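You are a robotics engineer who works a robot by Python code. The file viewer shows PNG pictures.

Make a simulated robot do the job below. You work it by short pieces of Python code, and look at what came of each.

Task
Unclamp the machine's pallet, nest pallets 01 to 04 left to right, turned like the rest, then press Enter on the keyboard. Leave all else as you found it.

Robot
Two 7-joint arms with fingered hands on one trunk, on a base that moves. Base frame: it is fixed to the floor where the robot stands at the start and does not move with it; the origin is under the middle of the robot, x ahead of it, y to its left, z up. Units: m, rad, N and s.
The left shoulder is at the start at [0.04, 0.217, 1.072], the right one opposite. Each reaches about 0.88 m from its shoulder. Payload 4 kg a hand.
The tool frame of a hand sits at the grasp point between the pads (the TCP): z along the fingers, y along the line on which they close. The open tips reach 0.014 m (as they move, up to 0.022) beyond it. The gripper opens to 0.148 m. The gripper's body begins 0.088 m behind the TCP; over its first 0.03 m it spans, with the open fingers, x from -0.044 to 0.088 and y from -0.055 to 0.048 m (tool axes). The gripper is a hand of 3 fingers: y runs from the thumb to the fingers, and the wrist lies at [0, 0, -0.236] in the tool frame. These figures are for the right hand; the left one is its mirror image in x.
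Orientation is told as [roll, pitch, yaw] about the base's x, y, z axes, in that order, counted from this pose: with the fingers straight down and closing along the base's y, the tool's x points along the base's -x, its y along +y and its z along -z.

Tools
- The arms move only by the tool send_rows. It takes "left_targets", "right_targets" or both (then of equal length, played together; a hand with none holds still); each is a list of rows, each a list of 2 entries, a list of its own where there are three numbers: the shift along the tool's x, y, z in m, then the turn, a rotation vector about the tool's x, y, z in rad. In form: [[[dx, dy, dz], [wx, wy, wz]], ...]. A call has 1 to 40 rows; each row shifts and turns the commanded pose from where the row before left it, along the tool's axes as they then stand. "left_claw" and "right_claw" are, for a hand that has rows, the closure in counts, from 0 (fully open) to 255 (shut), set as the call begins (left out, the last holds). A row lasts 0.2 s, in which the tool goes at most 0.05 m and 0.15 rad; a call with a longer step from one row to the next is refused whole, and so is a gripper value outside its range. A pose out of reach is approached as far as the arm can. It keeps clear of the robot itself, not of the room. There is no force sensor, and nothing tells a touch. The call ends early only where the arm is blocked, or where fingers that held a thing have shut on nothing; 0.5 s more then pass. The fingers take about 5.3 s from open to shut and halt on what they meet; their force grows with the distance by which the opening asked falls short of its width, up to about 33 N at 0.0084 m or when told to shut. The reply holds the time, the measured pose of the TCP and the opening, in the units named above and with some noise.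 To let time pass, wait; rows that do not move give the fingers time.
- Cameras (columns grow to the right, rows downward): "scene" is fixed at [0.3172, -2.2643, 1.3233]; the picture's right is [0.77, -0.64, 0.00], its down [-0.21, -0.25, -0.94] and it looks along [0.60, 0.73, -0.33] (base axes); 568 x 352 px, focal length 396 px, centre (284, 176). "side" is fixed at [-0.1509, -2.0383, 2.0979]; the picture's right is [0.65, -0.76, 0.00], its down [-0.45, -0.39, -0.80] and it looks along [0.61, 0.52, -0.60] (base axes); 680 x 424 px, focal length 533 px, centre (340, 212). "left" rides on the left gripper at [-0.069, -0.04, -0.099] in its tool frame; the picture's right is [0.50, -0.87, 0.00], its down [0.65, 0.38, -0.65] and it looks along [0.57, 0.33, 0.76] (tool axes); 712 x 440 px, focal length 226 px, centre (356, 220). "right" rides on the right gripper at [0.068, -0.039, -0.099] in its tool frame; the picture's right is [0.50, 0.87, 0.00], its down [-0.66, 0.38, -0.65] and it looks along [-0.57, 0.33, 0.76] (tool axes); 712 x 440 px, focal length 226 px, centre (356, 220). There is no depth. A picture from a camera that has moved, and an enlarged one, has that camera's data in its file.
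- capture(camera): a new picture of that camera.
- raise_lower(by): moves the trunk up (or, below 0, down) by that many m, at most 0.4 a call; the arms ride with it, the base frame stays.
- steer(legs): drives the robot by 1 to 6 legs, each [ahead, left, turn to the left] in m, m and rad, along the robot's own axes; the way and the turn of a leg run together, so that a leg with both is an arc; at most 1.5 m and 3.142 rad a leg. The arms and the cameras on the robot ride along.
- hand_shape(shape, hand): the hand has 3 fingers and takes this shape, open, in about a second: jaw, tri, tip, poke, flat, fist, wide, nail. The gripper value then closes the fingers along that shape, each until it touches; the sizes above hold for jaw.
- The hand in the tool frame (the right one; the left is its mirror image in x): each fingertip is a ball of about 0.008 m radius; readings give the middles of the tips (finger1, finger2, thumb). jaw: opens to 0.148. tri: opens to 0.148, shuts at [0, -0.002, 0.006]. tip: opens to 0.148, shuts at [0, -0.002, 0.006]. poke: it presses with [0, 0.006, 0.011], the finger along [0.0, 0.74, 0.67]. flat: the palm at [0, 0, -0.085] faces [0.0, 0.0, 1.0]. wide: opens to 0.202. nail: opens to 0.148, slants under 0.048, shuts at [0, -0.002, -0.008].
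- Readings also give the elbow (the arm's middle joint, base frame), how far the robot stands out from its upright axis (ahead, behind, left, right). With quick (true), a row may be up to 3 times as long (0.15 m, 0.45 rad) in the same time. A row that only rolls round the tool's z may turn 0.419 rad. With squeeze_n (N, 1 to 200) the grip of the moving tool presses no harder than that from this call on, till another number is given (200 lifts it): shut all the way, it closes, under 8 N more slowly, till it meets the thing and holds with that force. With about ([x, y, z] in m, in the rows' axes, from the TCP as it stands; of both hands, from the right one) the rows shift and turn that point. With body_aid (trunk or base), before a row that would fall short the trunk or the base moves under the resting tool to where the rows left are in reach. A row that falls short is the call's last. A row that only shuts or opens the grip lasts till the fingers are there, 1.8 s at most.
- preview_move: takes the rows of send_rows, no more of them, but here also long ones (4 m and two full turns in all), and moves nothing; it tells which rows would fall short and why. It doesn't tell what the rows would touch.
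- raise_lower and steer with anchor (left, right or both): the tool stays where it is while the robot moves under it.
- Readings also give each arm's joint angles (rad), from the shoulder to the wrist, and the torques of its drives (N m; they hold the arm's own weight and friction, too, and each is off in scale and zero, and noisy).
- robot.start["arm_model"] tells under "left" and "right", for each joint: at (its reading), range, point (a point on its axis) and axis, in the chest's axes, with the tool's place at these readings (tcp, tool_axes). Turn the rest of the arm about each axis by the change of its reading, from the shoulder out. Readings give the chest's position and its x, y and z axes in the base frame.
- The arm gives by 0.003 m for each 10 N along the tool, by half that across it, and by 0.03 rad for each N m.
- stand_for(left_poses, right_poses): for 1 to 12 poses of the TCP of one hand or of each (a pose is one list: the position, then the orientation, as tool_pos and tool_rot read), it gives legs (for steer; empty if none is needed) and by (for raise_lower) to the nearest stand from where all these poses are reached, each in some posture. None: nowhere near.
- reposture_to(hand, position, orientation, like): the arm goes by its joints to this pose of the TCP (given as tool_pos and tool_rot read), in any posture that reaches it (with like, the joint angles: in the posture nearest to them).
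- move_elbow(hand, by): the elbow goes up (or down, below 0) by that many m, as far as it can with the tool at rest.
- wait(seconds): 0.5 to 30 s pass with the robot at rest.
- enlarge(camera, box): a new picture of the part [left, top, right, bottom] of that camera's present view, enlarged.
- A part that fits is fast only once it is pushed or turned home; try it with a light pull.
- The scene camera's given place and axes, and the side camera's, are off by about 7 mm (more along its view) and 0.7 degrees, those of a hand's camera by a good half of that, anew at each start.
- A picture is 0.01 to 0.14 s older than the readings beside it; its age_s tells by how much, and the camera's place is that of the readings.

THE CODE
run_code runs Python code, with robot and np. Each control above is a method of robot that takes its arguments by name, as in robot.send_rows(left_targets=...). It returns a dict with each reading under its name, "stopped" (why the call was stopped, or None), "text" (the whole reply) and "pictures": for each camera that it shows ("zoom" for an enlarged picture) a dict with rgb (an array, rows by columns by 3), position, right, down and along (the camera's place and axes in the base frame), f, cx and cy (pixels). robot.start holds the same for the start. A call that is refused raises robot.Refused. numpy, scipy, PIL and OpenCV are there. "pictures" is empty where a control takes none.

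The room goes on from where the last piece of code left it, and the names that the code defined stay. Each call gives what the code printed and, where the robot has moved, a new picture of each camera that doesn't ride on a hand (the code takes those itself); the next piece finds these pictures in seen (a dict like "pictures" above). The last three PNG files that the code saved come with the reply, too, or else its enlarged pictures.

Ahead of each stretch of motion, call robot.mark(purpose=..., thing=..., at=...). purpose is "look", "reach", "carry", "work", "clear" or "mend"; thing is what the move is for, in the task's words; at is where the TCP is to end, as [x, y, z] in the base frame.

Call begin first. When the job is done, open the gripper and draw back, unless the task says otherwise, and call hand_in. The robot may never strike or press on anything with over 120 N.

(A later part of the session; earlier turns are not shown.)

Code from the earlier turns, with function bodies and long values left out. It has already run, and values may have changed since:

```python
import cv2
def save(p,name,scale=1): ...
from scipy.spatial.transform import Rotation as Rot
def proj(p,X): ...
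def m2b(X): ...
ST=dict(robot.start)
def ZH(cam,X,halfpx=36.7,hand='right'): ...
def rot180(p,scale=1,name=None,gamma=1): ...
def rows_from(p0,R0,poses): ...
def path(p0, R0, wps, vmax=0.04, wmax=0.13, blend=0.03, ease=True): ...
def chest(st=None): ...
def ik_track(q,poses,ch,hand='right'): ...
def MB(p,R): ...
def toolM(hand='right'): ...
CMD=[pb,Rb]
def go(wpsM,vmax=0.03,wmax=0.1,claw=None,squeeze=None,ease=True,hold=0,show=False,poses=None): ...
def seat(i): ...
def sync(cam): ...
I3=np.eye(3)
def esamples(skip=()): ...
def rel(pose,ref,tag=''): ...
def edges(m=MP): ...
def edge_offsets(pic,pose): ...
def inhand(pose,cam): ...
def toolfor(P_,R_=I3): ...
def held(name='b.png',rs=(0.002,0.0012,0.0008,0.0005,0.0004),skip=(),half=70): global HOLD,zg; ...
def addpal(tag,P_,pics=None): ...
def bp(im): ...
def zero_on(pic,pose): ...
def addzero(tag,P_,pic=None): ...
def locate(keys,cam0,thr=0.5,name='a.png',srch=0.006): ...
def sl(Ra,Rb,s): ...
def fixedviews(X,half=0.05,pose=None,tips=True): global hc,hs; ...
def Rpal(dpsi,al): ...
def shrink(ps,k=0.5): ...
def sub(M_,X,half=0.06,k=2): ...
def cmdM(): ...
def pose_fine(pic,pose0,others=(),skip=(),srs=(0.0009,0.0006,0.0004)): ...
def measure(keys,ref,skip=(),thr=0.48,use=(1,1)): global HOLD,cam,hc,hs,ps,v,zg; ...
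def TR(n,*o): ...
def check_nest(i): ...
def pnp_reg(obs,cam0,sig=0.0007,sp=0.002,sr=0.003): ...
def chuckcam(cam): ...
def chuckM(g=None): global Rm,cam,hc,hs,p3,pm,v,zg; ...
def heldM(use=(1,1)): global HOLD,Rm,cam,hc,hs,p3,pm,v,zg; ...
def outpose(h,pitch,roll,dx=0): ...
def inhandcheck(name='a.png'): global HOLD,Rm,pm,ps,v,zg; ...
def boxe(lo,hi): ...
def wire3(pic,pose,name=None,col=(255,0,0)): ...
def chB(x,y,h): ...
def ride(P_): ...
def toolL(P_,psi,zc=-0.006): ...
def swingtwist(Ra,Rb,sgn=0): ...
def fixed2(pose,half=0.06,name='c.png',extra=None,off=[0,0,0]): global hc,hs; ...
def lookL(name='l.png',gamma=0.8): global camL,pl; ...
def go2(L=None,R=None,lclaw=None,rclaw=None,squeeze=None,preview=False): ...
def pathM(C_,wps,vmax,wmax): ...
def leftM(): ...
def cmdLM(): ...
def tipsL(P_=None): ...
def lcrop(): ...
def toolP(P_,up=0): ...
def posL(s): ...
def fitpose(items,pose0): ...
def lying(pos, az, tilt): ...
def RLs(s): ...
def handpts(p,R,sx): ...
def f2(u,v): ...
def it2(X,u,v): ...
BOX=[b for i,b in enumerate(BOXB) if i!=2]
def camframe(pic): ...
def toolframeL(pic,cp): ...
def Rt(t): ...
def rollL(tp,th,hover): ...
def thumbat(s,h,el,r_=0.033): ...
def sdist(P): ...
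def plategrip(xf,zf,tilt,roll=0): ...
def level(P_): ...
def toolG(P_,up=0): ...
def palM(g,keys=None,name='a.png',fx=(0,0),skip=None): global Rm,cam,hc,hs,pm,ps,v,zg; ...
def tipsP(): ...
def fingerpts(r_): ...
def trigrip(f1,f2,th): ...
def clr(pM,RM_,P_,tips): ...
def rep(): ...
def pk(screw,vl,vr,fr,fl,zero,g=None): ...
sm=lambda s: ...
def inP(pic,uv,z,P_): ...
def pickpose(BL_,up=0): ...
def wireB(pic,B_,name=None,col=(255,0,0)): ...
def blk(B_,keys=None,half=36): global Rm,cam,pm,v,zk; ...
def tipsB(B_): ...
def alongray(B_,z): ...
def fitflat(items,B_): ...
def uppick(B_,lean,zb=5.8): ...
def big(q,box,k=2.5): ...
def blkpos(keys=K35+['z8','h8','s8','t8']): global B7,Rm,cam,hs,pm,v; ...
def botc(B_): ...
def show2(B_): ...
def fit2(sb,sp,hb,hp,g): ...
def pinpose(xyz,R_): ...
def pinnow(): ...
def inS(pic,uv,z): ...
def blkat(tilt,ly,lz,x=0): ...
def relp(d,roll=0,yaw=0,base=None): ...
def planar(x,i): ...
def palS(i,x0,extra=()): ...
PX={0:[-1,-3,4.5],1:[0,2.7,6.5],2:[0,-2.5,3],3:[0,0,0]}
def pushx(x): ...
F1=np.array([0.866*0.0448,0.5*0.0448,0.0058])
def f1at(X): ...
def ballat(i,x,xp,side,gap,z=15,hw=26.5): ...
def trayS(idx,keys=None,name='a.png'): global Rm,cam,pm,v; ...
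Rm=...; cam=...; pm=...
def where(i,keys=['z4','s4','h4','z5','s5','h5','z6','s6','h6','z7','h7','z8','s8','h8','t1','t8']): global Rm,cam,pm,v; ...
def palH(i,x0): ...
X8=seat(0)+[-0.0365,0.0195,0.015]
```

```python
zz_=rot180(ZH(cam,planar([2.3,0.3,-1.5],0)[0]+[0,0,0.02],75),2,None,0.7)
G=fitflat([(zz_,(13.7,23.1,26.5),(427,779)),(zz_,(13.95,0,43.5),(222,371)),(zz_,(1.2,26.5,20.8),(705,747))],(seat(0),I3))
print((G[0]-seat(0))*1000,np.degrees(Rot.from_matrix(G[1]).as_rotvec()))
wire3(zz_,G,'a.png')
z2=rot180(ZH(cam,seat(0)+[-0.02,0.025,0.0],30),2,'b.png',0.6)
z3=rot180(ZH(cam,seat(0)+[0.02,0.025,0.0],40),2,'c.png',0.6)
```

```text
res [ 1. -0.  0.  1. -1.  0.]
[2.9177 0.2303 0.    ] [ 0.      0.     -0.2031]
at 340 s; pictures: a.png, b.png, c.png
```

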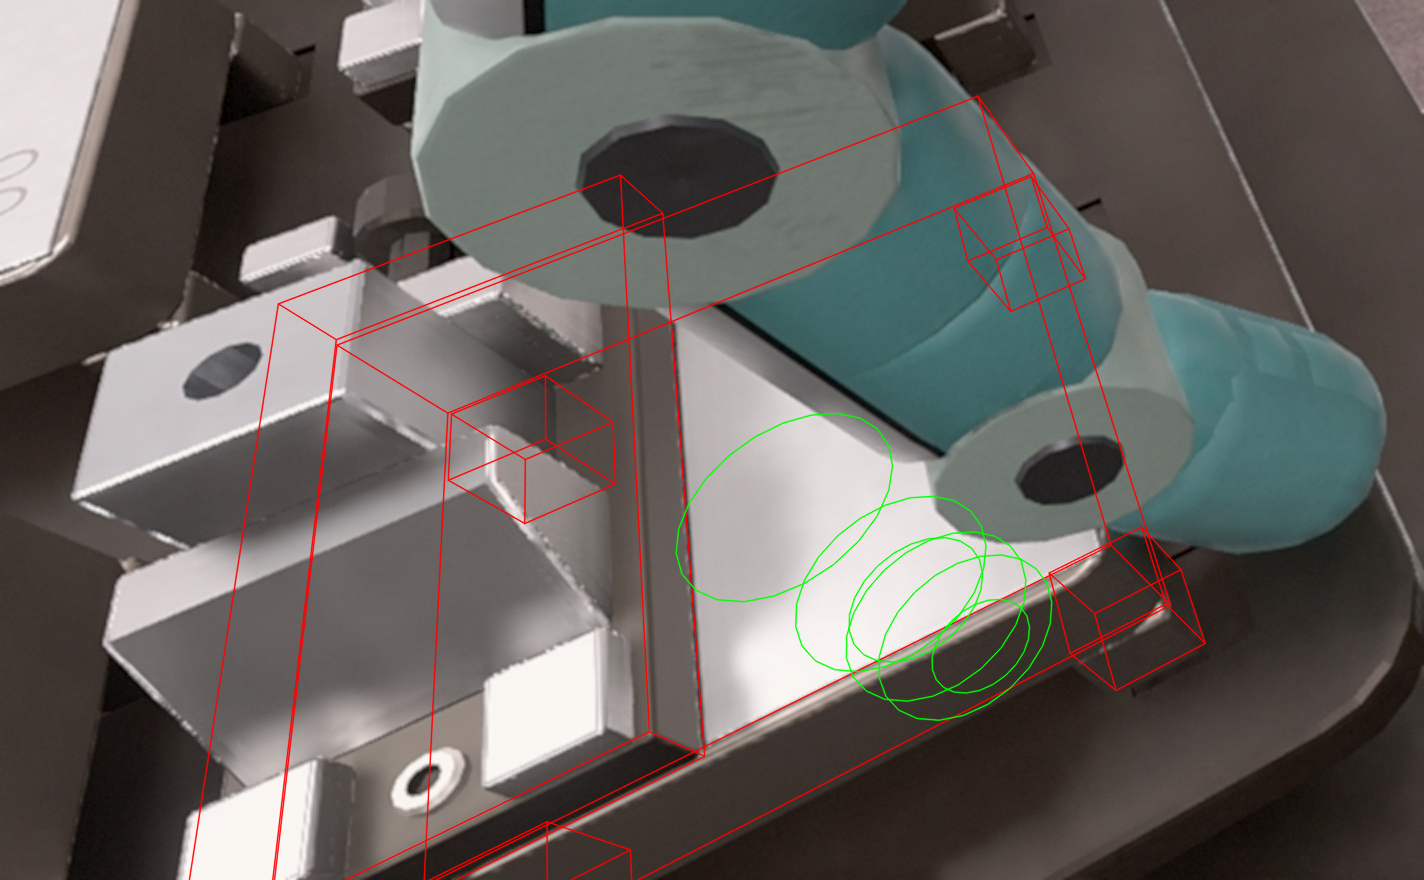

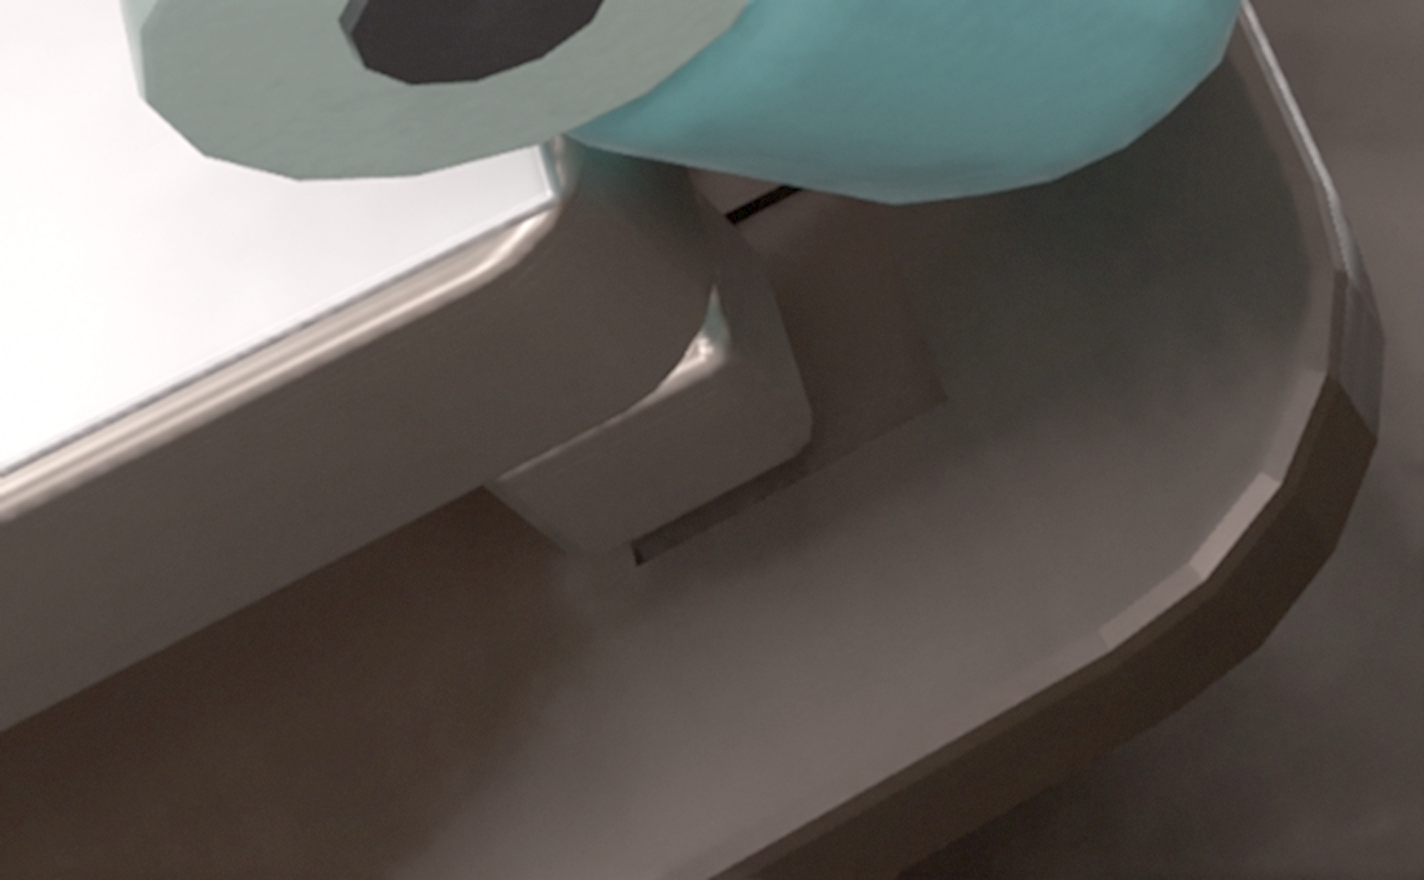

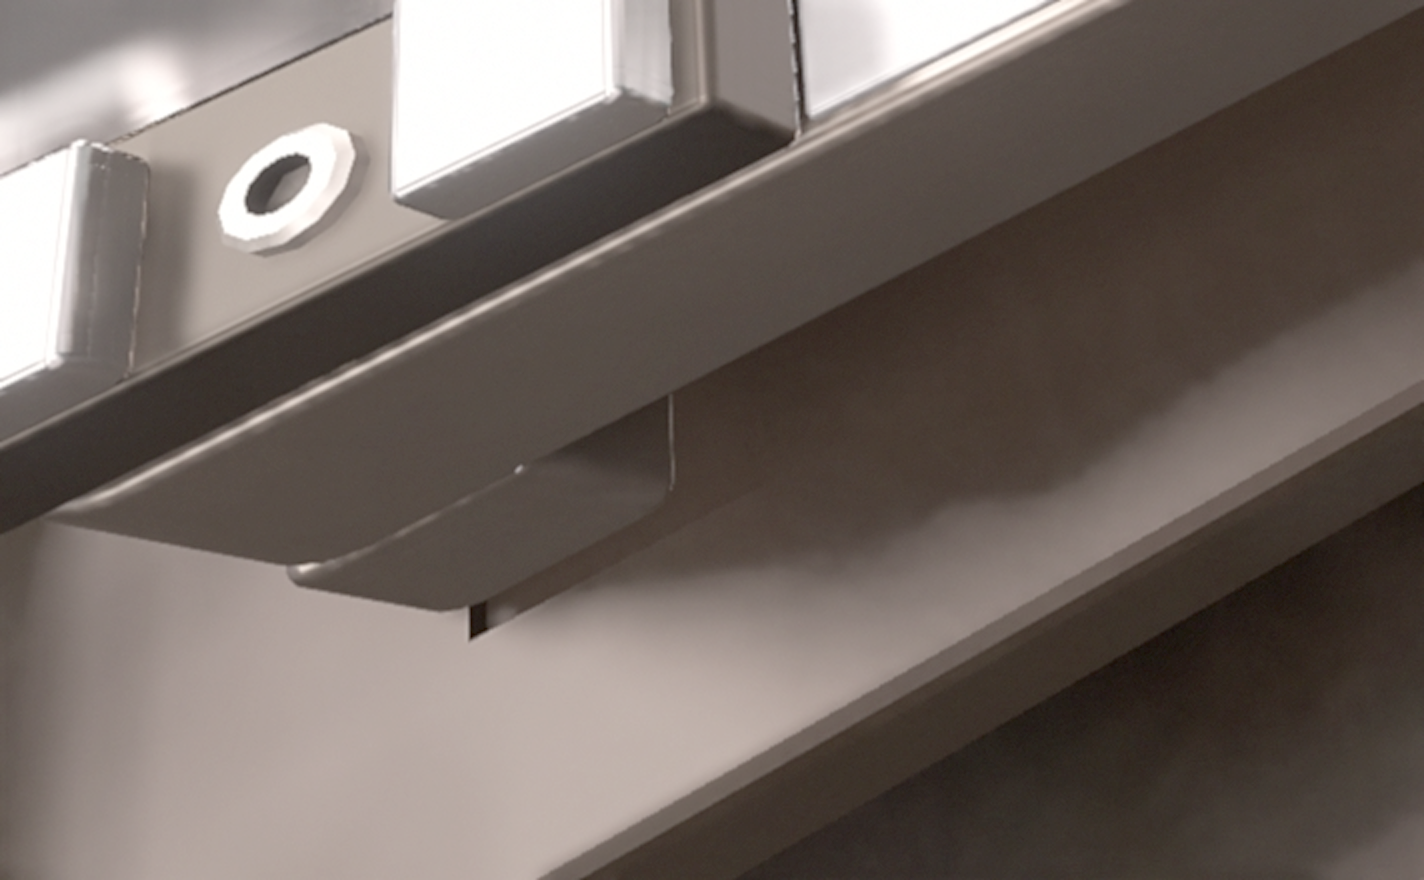

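```python
PX[0]=np.array([2.92,0.23,-0.2])
print(BOX)
off=np.array([-0.0006,0.0011,0])
def tipw(x,y,z): return f1at(seat(0)+np.array([x,y,z])/1000-off)
W=[tipw(-38,18,40),tipw(-25,10,62),tipw(25,0,62),tipw(39,0,56),tipw(40.5,0,40)]
ps=path(CMD[0],CMD[1],[MB(*w) for w in W],0.015,0.1)
print(len(ps))
print(ik_track(np.array(ST['right_joint angles']),[MB(*w) for w in W+[tipw(40.5,0,24),tipw(33,0,24)]],chest()))
print(robot.preview_move(right_targets=rows_from(CMD[0],CMD[1],ps))['text'])
```

```text
[([-26.5, -26.5, 9], [26.5, 26.5, 20.8]), ([1.2, -27.2, 20.8], [26.6, 27.2, 26.3]), ([-26.2, -26.2, 0], [-18.5, -18.5, 9]), ([-26.2, 18.5, 0], [-18.5, 26.2, 9]), ([18.5, -26.2, 0], [26.2, -18.5, 9]), ([18.5, 18.5, 0], [26.2, 26.2, 9])]
11
[(array([ 1.7244,  0.5733, -1.82  ,  1.946 ,  2.0658, -1.6257,  2.8965]), np.float64(0.0005547095145097978), array([-0.1775, -0.249 ,  1.111 ])), (array([ 1.7635,  0.5842, -1.806 ,  1.8993,  2.1323, -1.6591,  2.845 ]), np.float64(0.0007140752779046563), array([-0.1813, -0.2524,  1.1236])), (array([ 1.729 ,  0.552 , -1.7791,  1.6886,  2.1571, -1.6914,  2.6847]), np.float64(0.0019112347581076398), array([-0.1742, -0.2418,  1.1143])), (array([ 1.7075,  0.5323, -1.772 ,  1.6234,  2.1497, -1.6916,  2.6418]), np.float64(0.0005499339210233017), array([-0.1701, -0.2352,  1.1079])), (array([ 1.6749,  0.5297, -1.773 ,  1.6157,  2.1128, -1.6702,  2.6323]), np.float64(0.00024487835286214594), array([-0.1686, -0.2344,  1.0972])), (array([ 1.6432,  0.5286, -1.7748,  1.6127,  2.0755, -1.6482,  2.6263]), np.float64(0.0002541585770288419), array([-0.1677, -0.234 ,  1.0867])), (array([ 1.6475,  0.5394, -1.7796,  1.6483,  2.0705, -1.6445,  2.6494]), np.float64(0.0003236200221791742), array([-0.1695, -0.2376,  1.0879]))]
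every row is in reach
right fingertips at the last pose, as now bent (base frame): [[0.941, -1.762, 0.824], [0.89, -1.821, 0.82], [0.865, -1.747, 0.82]]
at 340 s; pictures: scene, side
```

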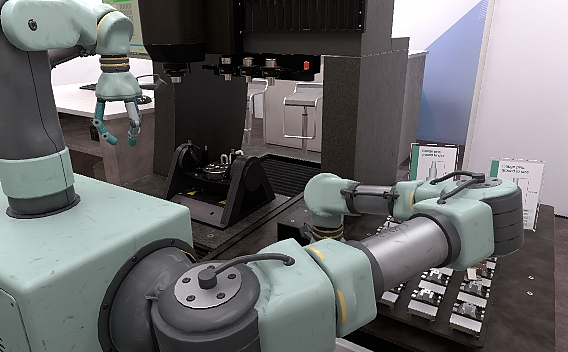

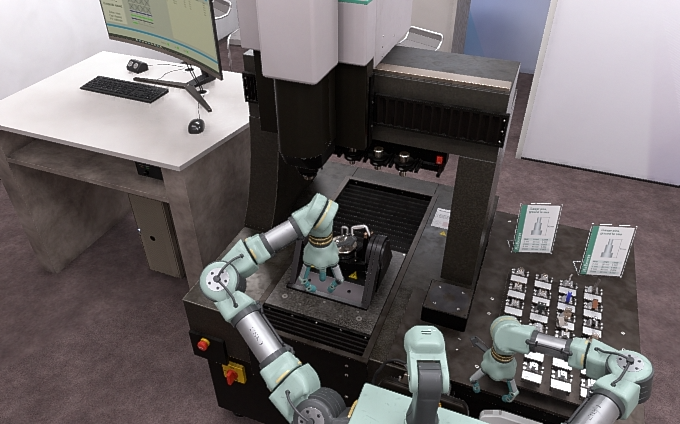

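```python
robot.mark(purpose='mend',thing='pallet 01',at=list(map(float,m2b(W[-1][0]))))
go(W,vmax=0.015)
where(0)
zz_=rot180(ZH(cam,seat(0)+[0.03,0,0.02],110),2,'a.png',0.7)
```

```text
rows 11 t 342.5 stopped None err mm [-1.7 -1.1 -0.9] rot [ 0.0022 -0.0011 -0.0025] q [1.682, 0.548, -1.772, 1.644, 2.11, -1.667, 2.644] gap 0.0737 tips [[0.0394, 0.0227, 0.0067], [-0.0385, 0.0227, 0.0063], [-0.0001, -0.0452, 0.0055]] tq [17.94, -0.25, 5.78, -0.34, -0.02, 0.14, 0.04]
nom-cmd mm [-0.4 -0.3  0.4] [ 0.0042 -0.0008  0.0001]
{'z4': [-0.03, -0.05], 'h4': [-0.03, 0.06], 'z5': [0.05, -0.02], 's5': [-0.01, -0.09], 'h5': [0.0, -0.01], 't1': [0.02, 0.11]}
tool true-cmd mm [-0.61  0.97  0.14] [ 0.0017 -0.0005 -0.0022]
nominal tip [40.4895 -0.2275 40.1595]
at 343 s; pictures: scene, side, b.png, a.png
```

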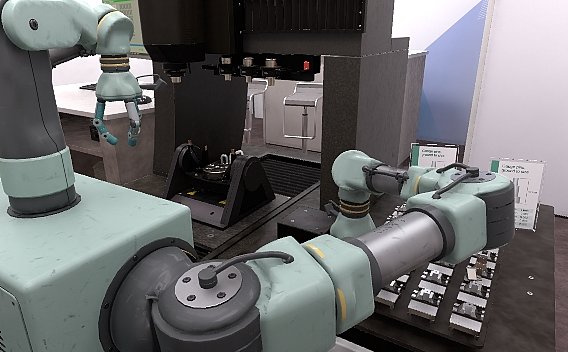

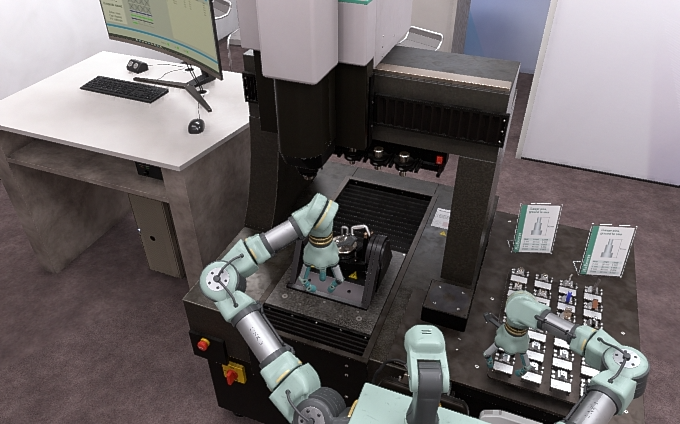

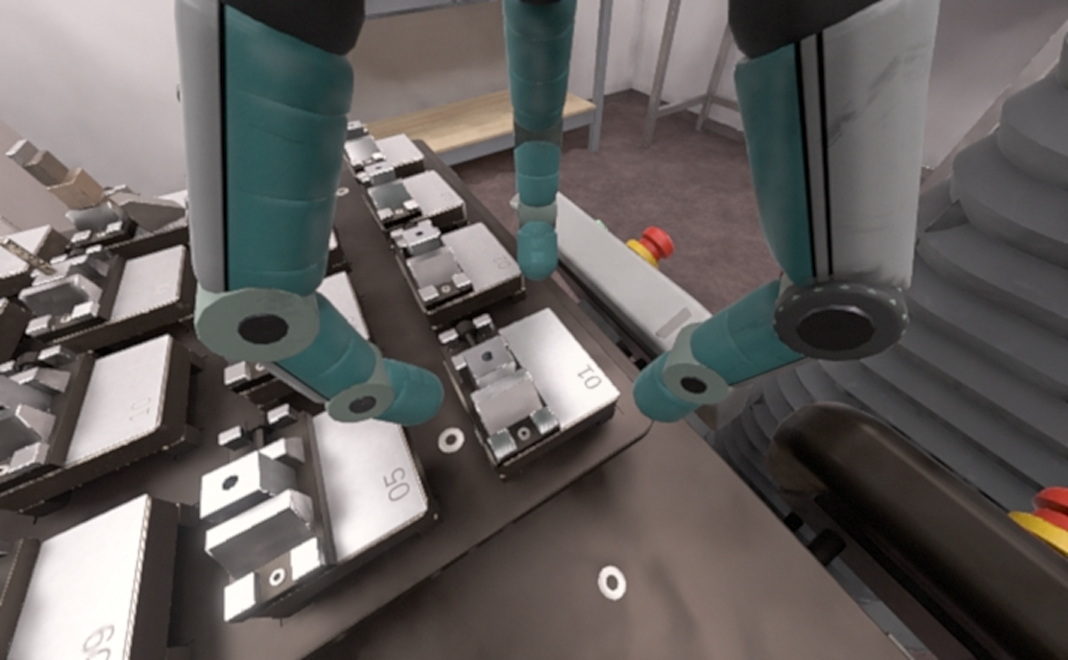

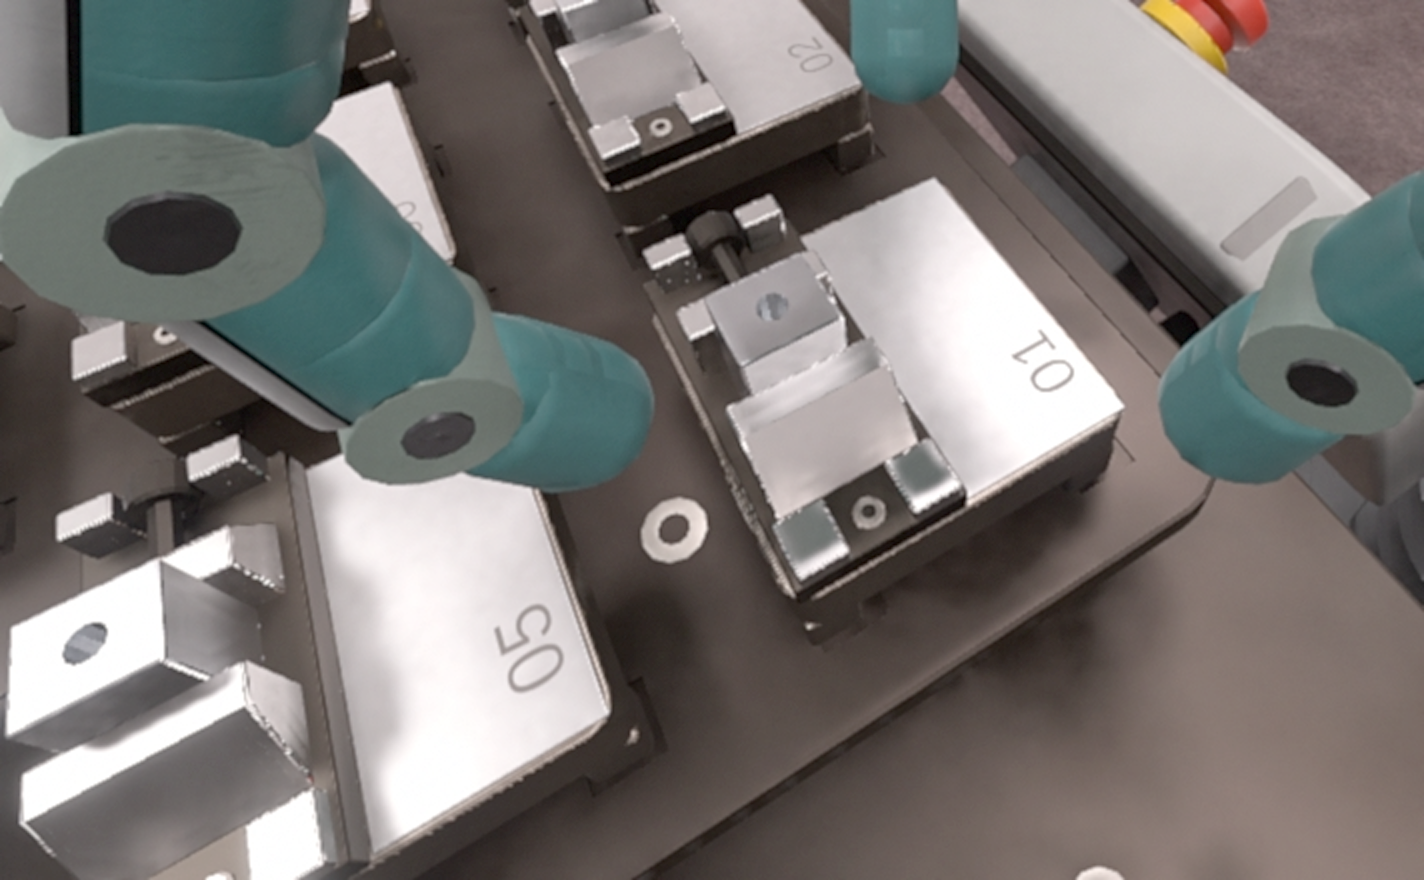

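```python
x=palH(0,PX[0]);PX[0]=x
zz_=rot180(ZH(cam,seat(0)+[0.03,0,0.02],110),2,None,0.7)
G=fitflat([(zz_,(13.7,23.1,26.5),(869,512)),(zz_,(13.95,0,43.5),(770,307)),(zz_,(1.2,26.5,20.8),(967,500))],(seat(0),I3))
print((G[0]-seat(0))*1000,np.degrees(Rot.from_matrix(G[1]).as_rotvec()))
q=wire3(zz_,G,None)
im=q['rgb']
for X,c in ((pm+Rm@F1,(255,255,0)),(pm+Rm@np.array([-0.0388,0.0224,0.0058]),(255,255,0)),(pm+Rm@np.array([0,-0.0448,0.0058]),(255,255,0))):
    d=X-cam[0];L=np.linalg.norm(d);d/=L;a=np.cross(d,[0,0,1]);a/=np.linalg.norm(a);b=np.cross(d,a)
    t=np.linspace(0,2*np.pi,50);P_=X+0.008*(np.outer(np.cos(t),a)+np.outer(np.sin(t),b))
    cv2.polylines(im,[((proj(q,P_)-.5)*16).astype(np.int32)],False,c,1,cv2.LINE_AA,4);print((X-seat(0))*1000)
save(q,'b.png')
```

```text
pallet 1 [ 2.67  0.45 -0.79] ['s', 'z', 's', 'z'] 0.21
res [ 1. -1. -1.  0. -0.  1.]
[3.152 0.149 0.   ] [0.     0.     0.0574]
[40.4895 -0.2275 40.1595]
[-26.7022 -38.8728  36.5434]
[-26.5305  38.7238  36.675 ]
at 343 s; pictures: a.png, c.png, b.png
```

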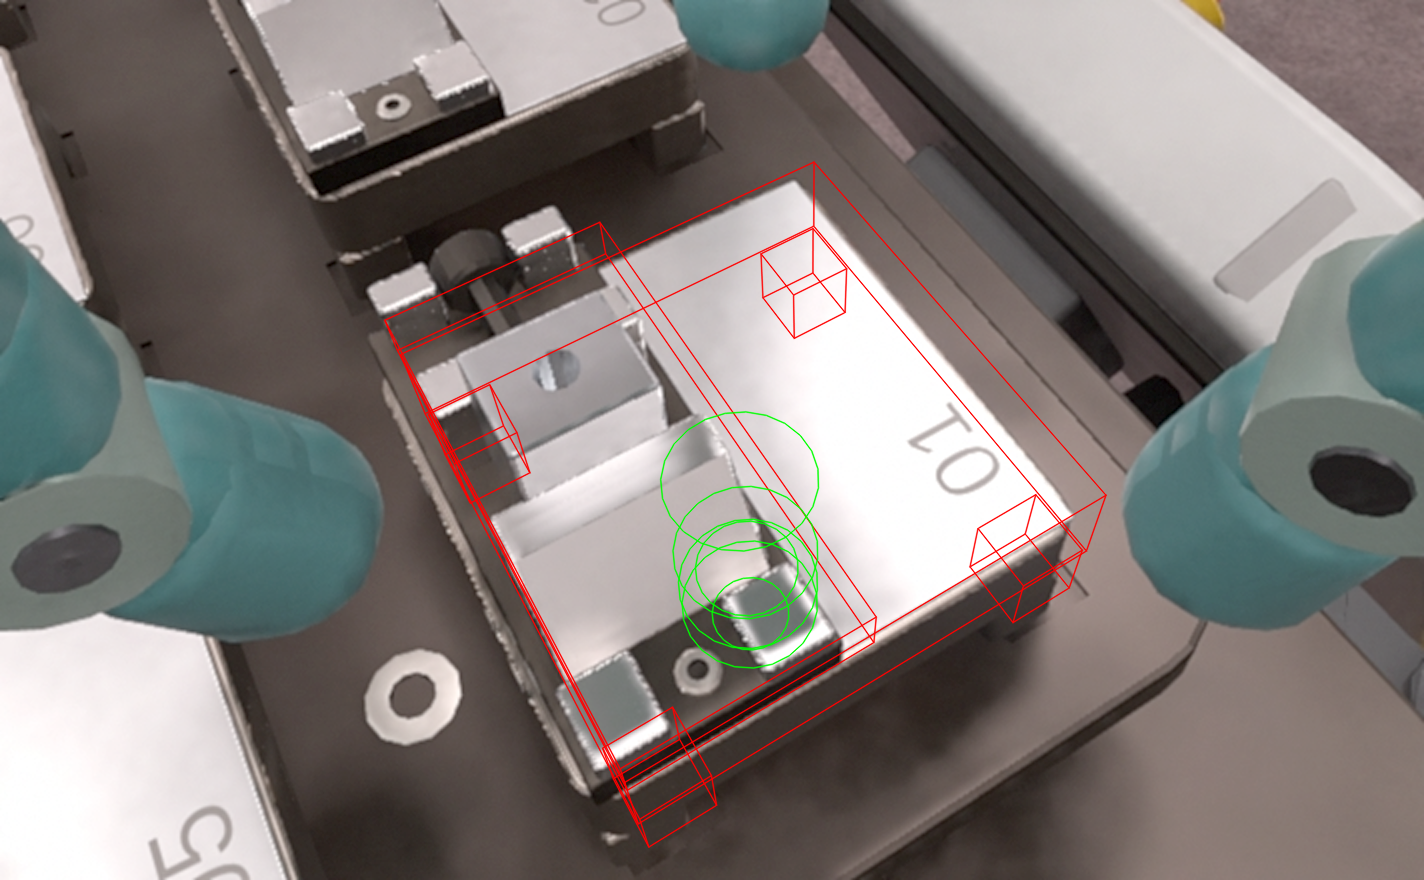

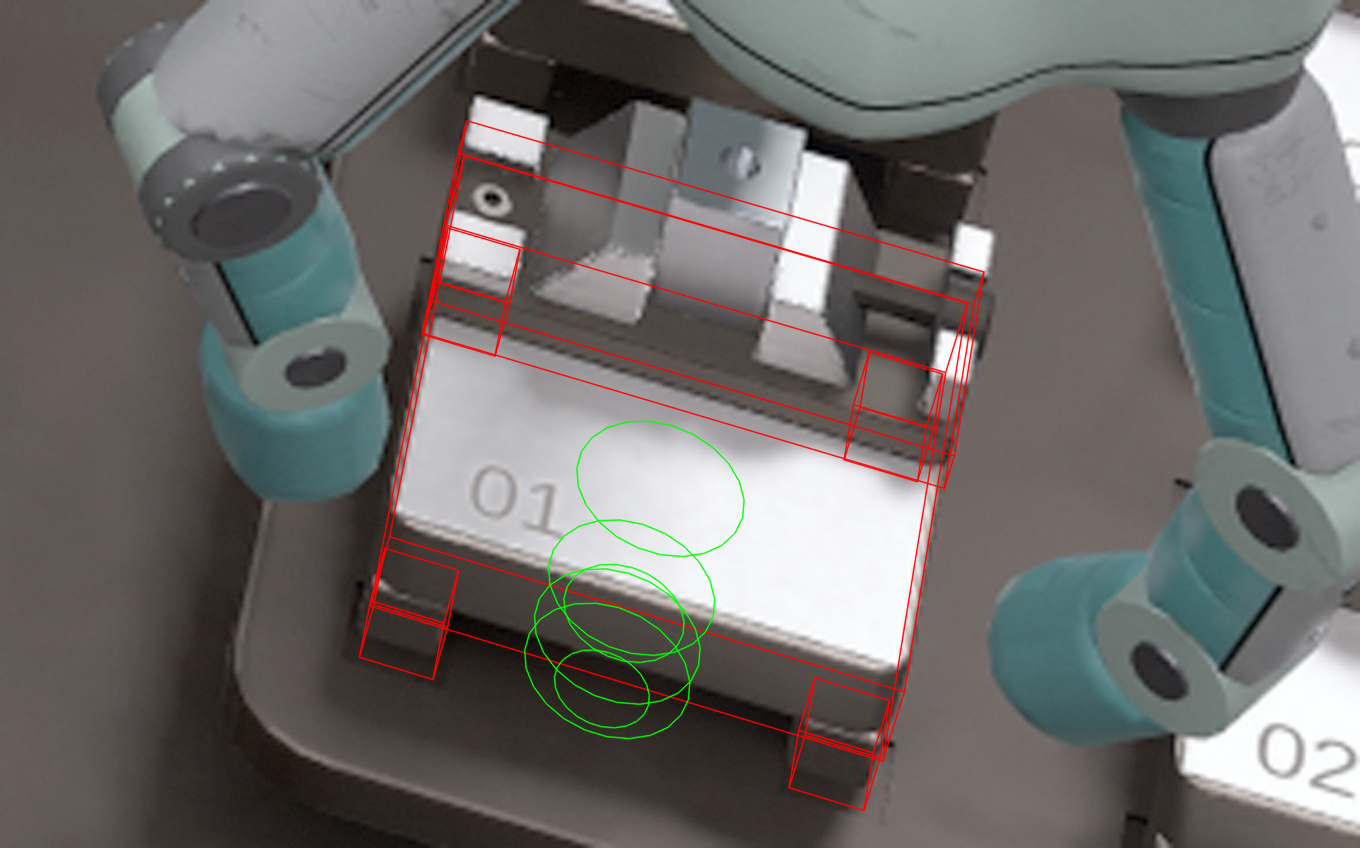

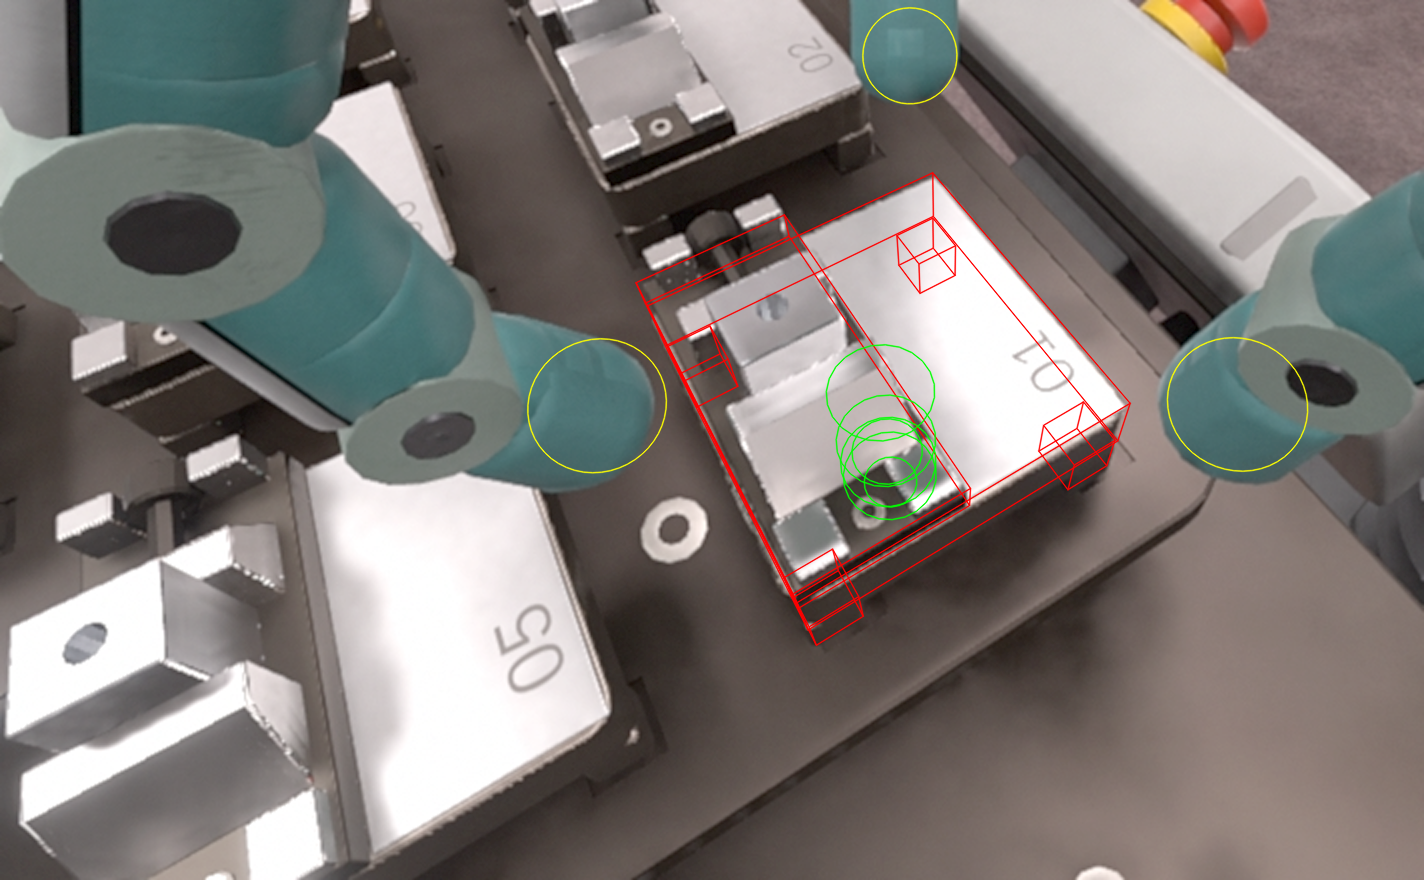

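```python
W=[tipw(39,0,24)+(0.008,),tipw(33.6,0,24)+(0.0012,)]
robot.mark(purpose='mend',thing='pallet 01',at=list(map(float,m2b(W[-1][0]))))
go(W,vmax=0.008,hold=1)
where(0)
x=palH(0,[1.0,0.3,-0.3])
```

```text
rows 10 t 344.6 stopped None err mm [ 0.1 -1.3 -0.7] rot [ 0.0032 -0.0028 -0.0025] q [1.655, 0.555, -1.78, 1.672, 2.066, -1.639, 2.658] gap 0.0739 tips [[0.0399, 0.0229, 0.0063], [-0.0385, 0.0227, 0.0063], [-0.0001, -0.0452, 0.0055]] tq [17.69, 0.34, 5.98, 0.14, 0.22, 0.1, 0.03]
nom-cmd mm [-0.4 -0.2  0.9] [ 0.0033 -0.0026 -0.0025]
{'z4': [-0.08, -0.0], 'z5': [0.05, -0.01], 's5': [-0.03, -0.08], 'h5': [-0.01, -0.0], 'h6': [0.06, -0.01], 't1': [0.01, 0.11]}
tool true-cmd mm [0.13 1.37 0.13] [ 0.002  -0.0015 -0.0023]
nominal tip [34.3357  0.1706 24.195 ]
pallet 1 [ 2.66  0.48 -0.76] ['s', 'z', 's', 'z'] 0.17
at 345 s; pictures: scene, side, b.png, a.png, c.png
```

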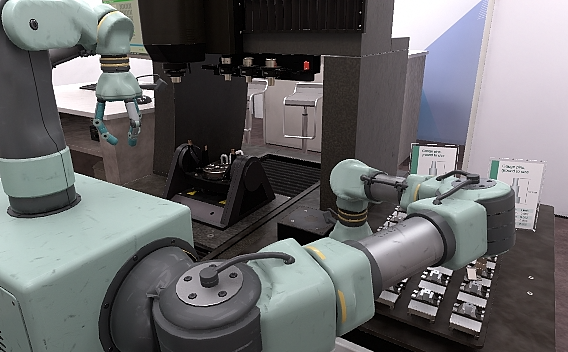

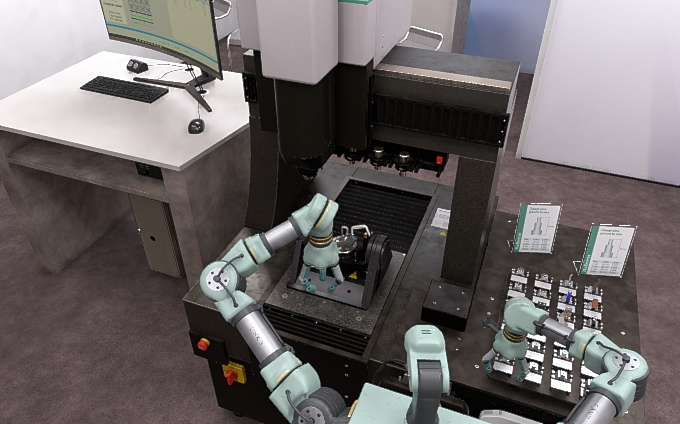

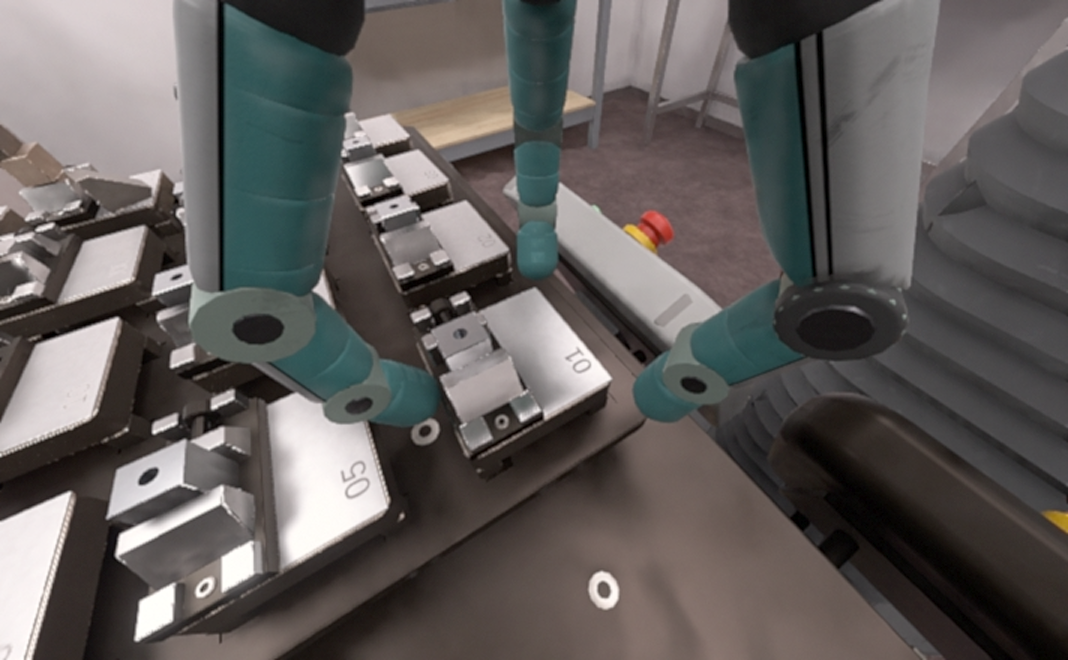

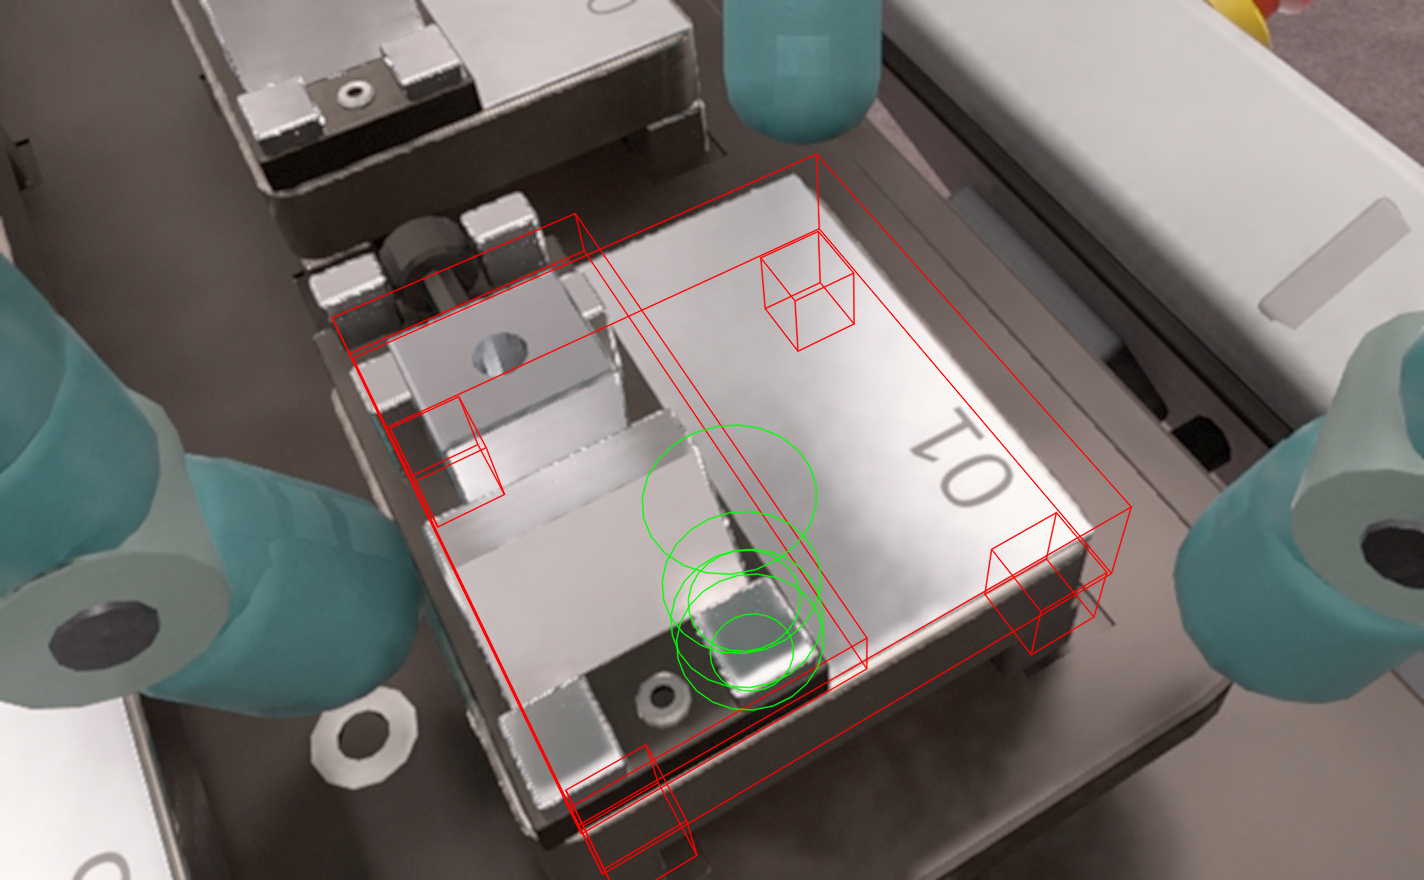

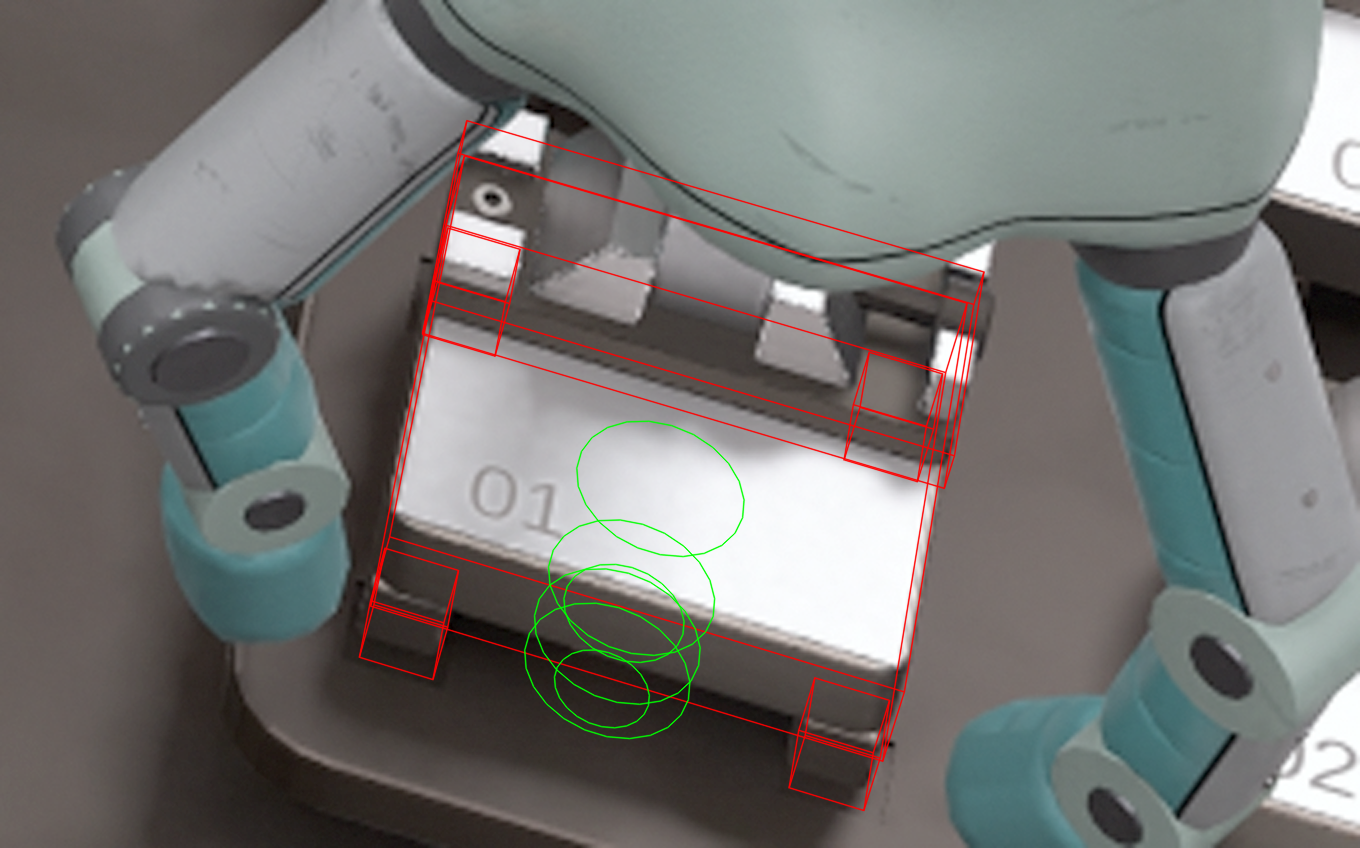

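```python
W=[tipw(31.2,0,24)+(0.001,)]
robot.mark(purpose='mend',thing='pallet 01',at=list(map(float,m2b(W[-1][0]))))
go(W,vmax=0.008,hold=1)
where(0)
x=palH(0,[1.0,0.3,-0.6])
```

```text
rows 6 t 345.9 stopped None err mm [-0.4 -2.   0.3] rot [ 0.0032 -0.0028 -0.0025] q [1.656, 0.559, -1.782, 1.684, 2.065, -1.637, 2.665] gap 0.073 tips [[0.0393, 0.0218, 0.0058], [-0.0385, 0.0227, 0.0063], [-0.0001, -0.0452, 0.0055]] tq [17.14, -0.09, 5.65, 0.22, 0.36, 0.08, 0.01]
nom-cmd mm [ 0.2 -0.2  1.1] [ 0.0039 -0.0038 -0.0022]
{'z4': [-0.07, 0.0], 'z5': [0.05, -0.02], 's5': [-0.04, -0.08], 'h5': [-0.01, -0.0], 'h6': [0.04, -0.01], 't1': [0.01, 0.11]}
tool true-cmd mm [0.13 1.17 0.05] [ 0.0021 -0.0025 -0.002 ]
nominal tip [31.9411 -0.017  24.1637]
pallet 1 [-1.2   0.4  -0.92] ['s', 'z', 's', 'z'] 0.17
at 346 s; pictures: scene, side, b.png, a.png, c.png
```

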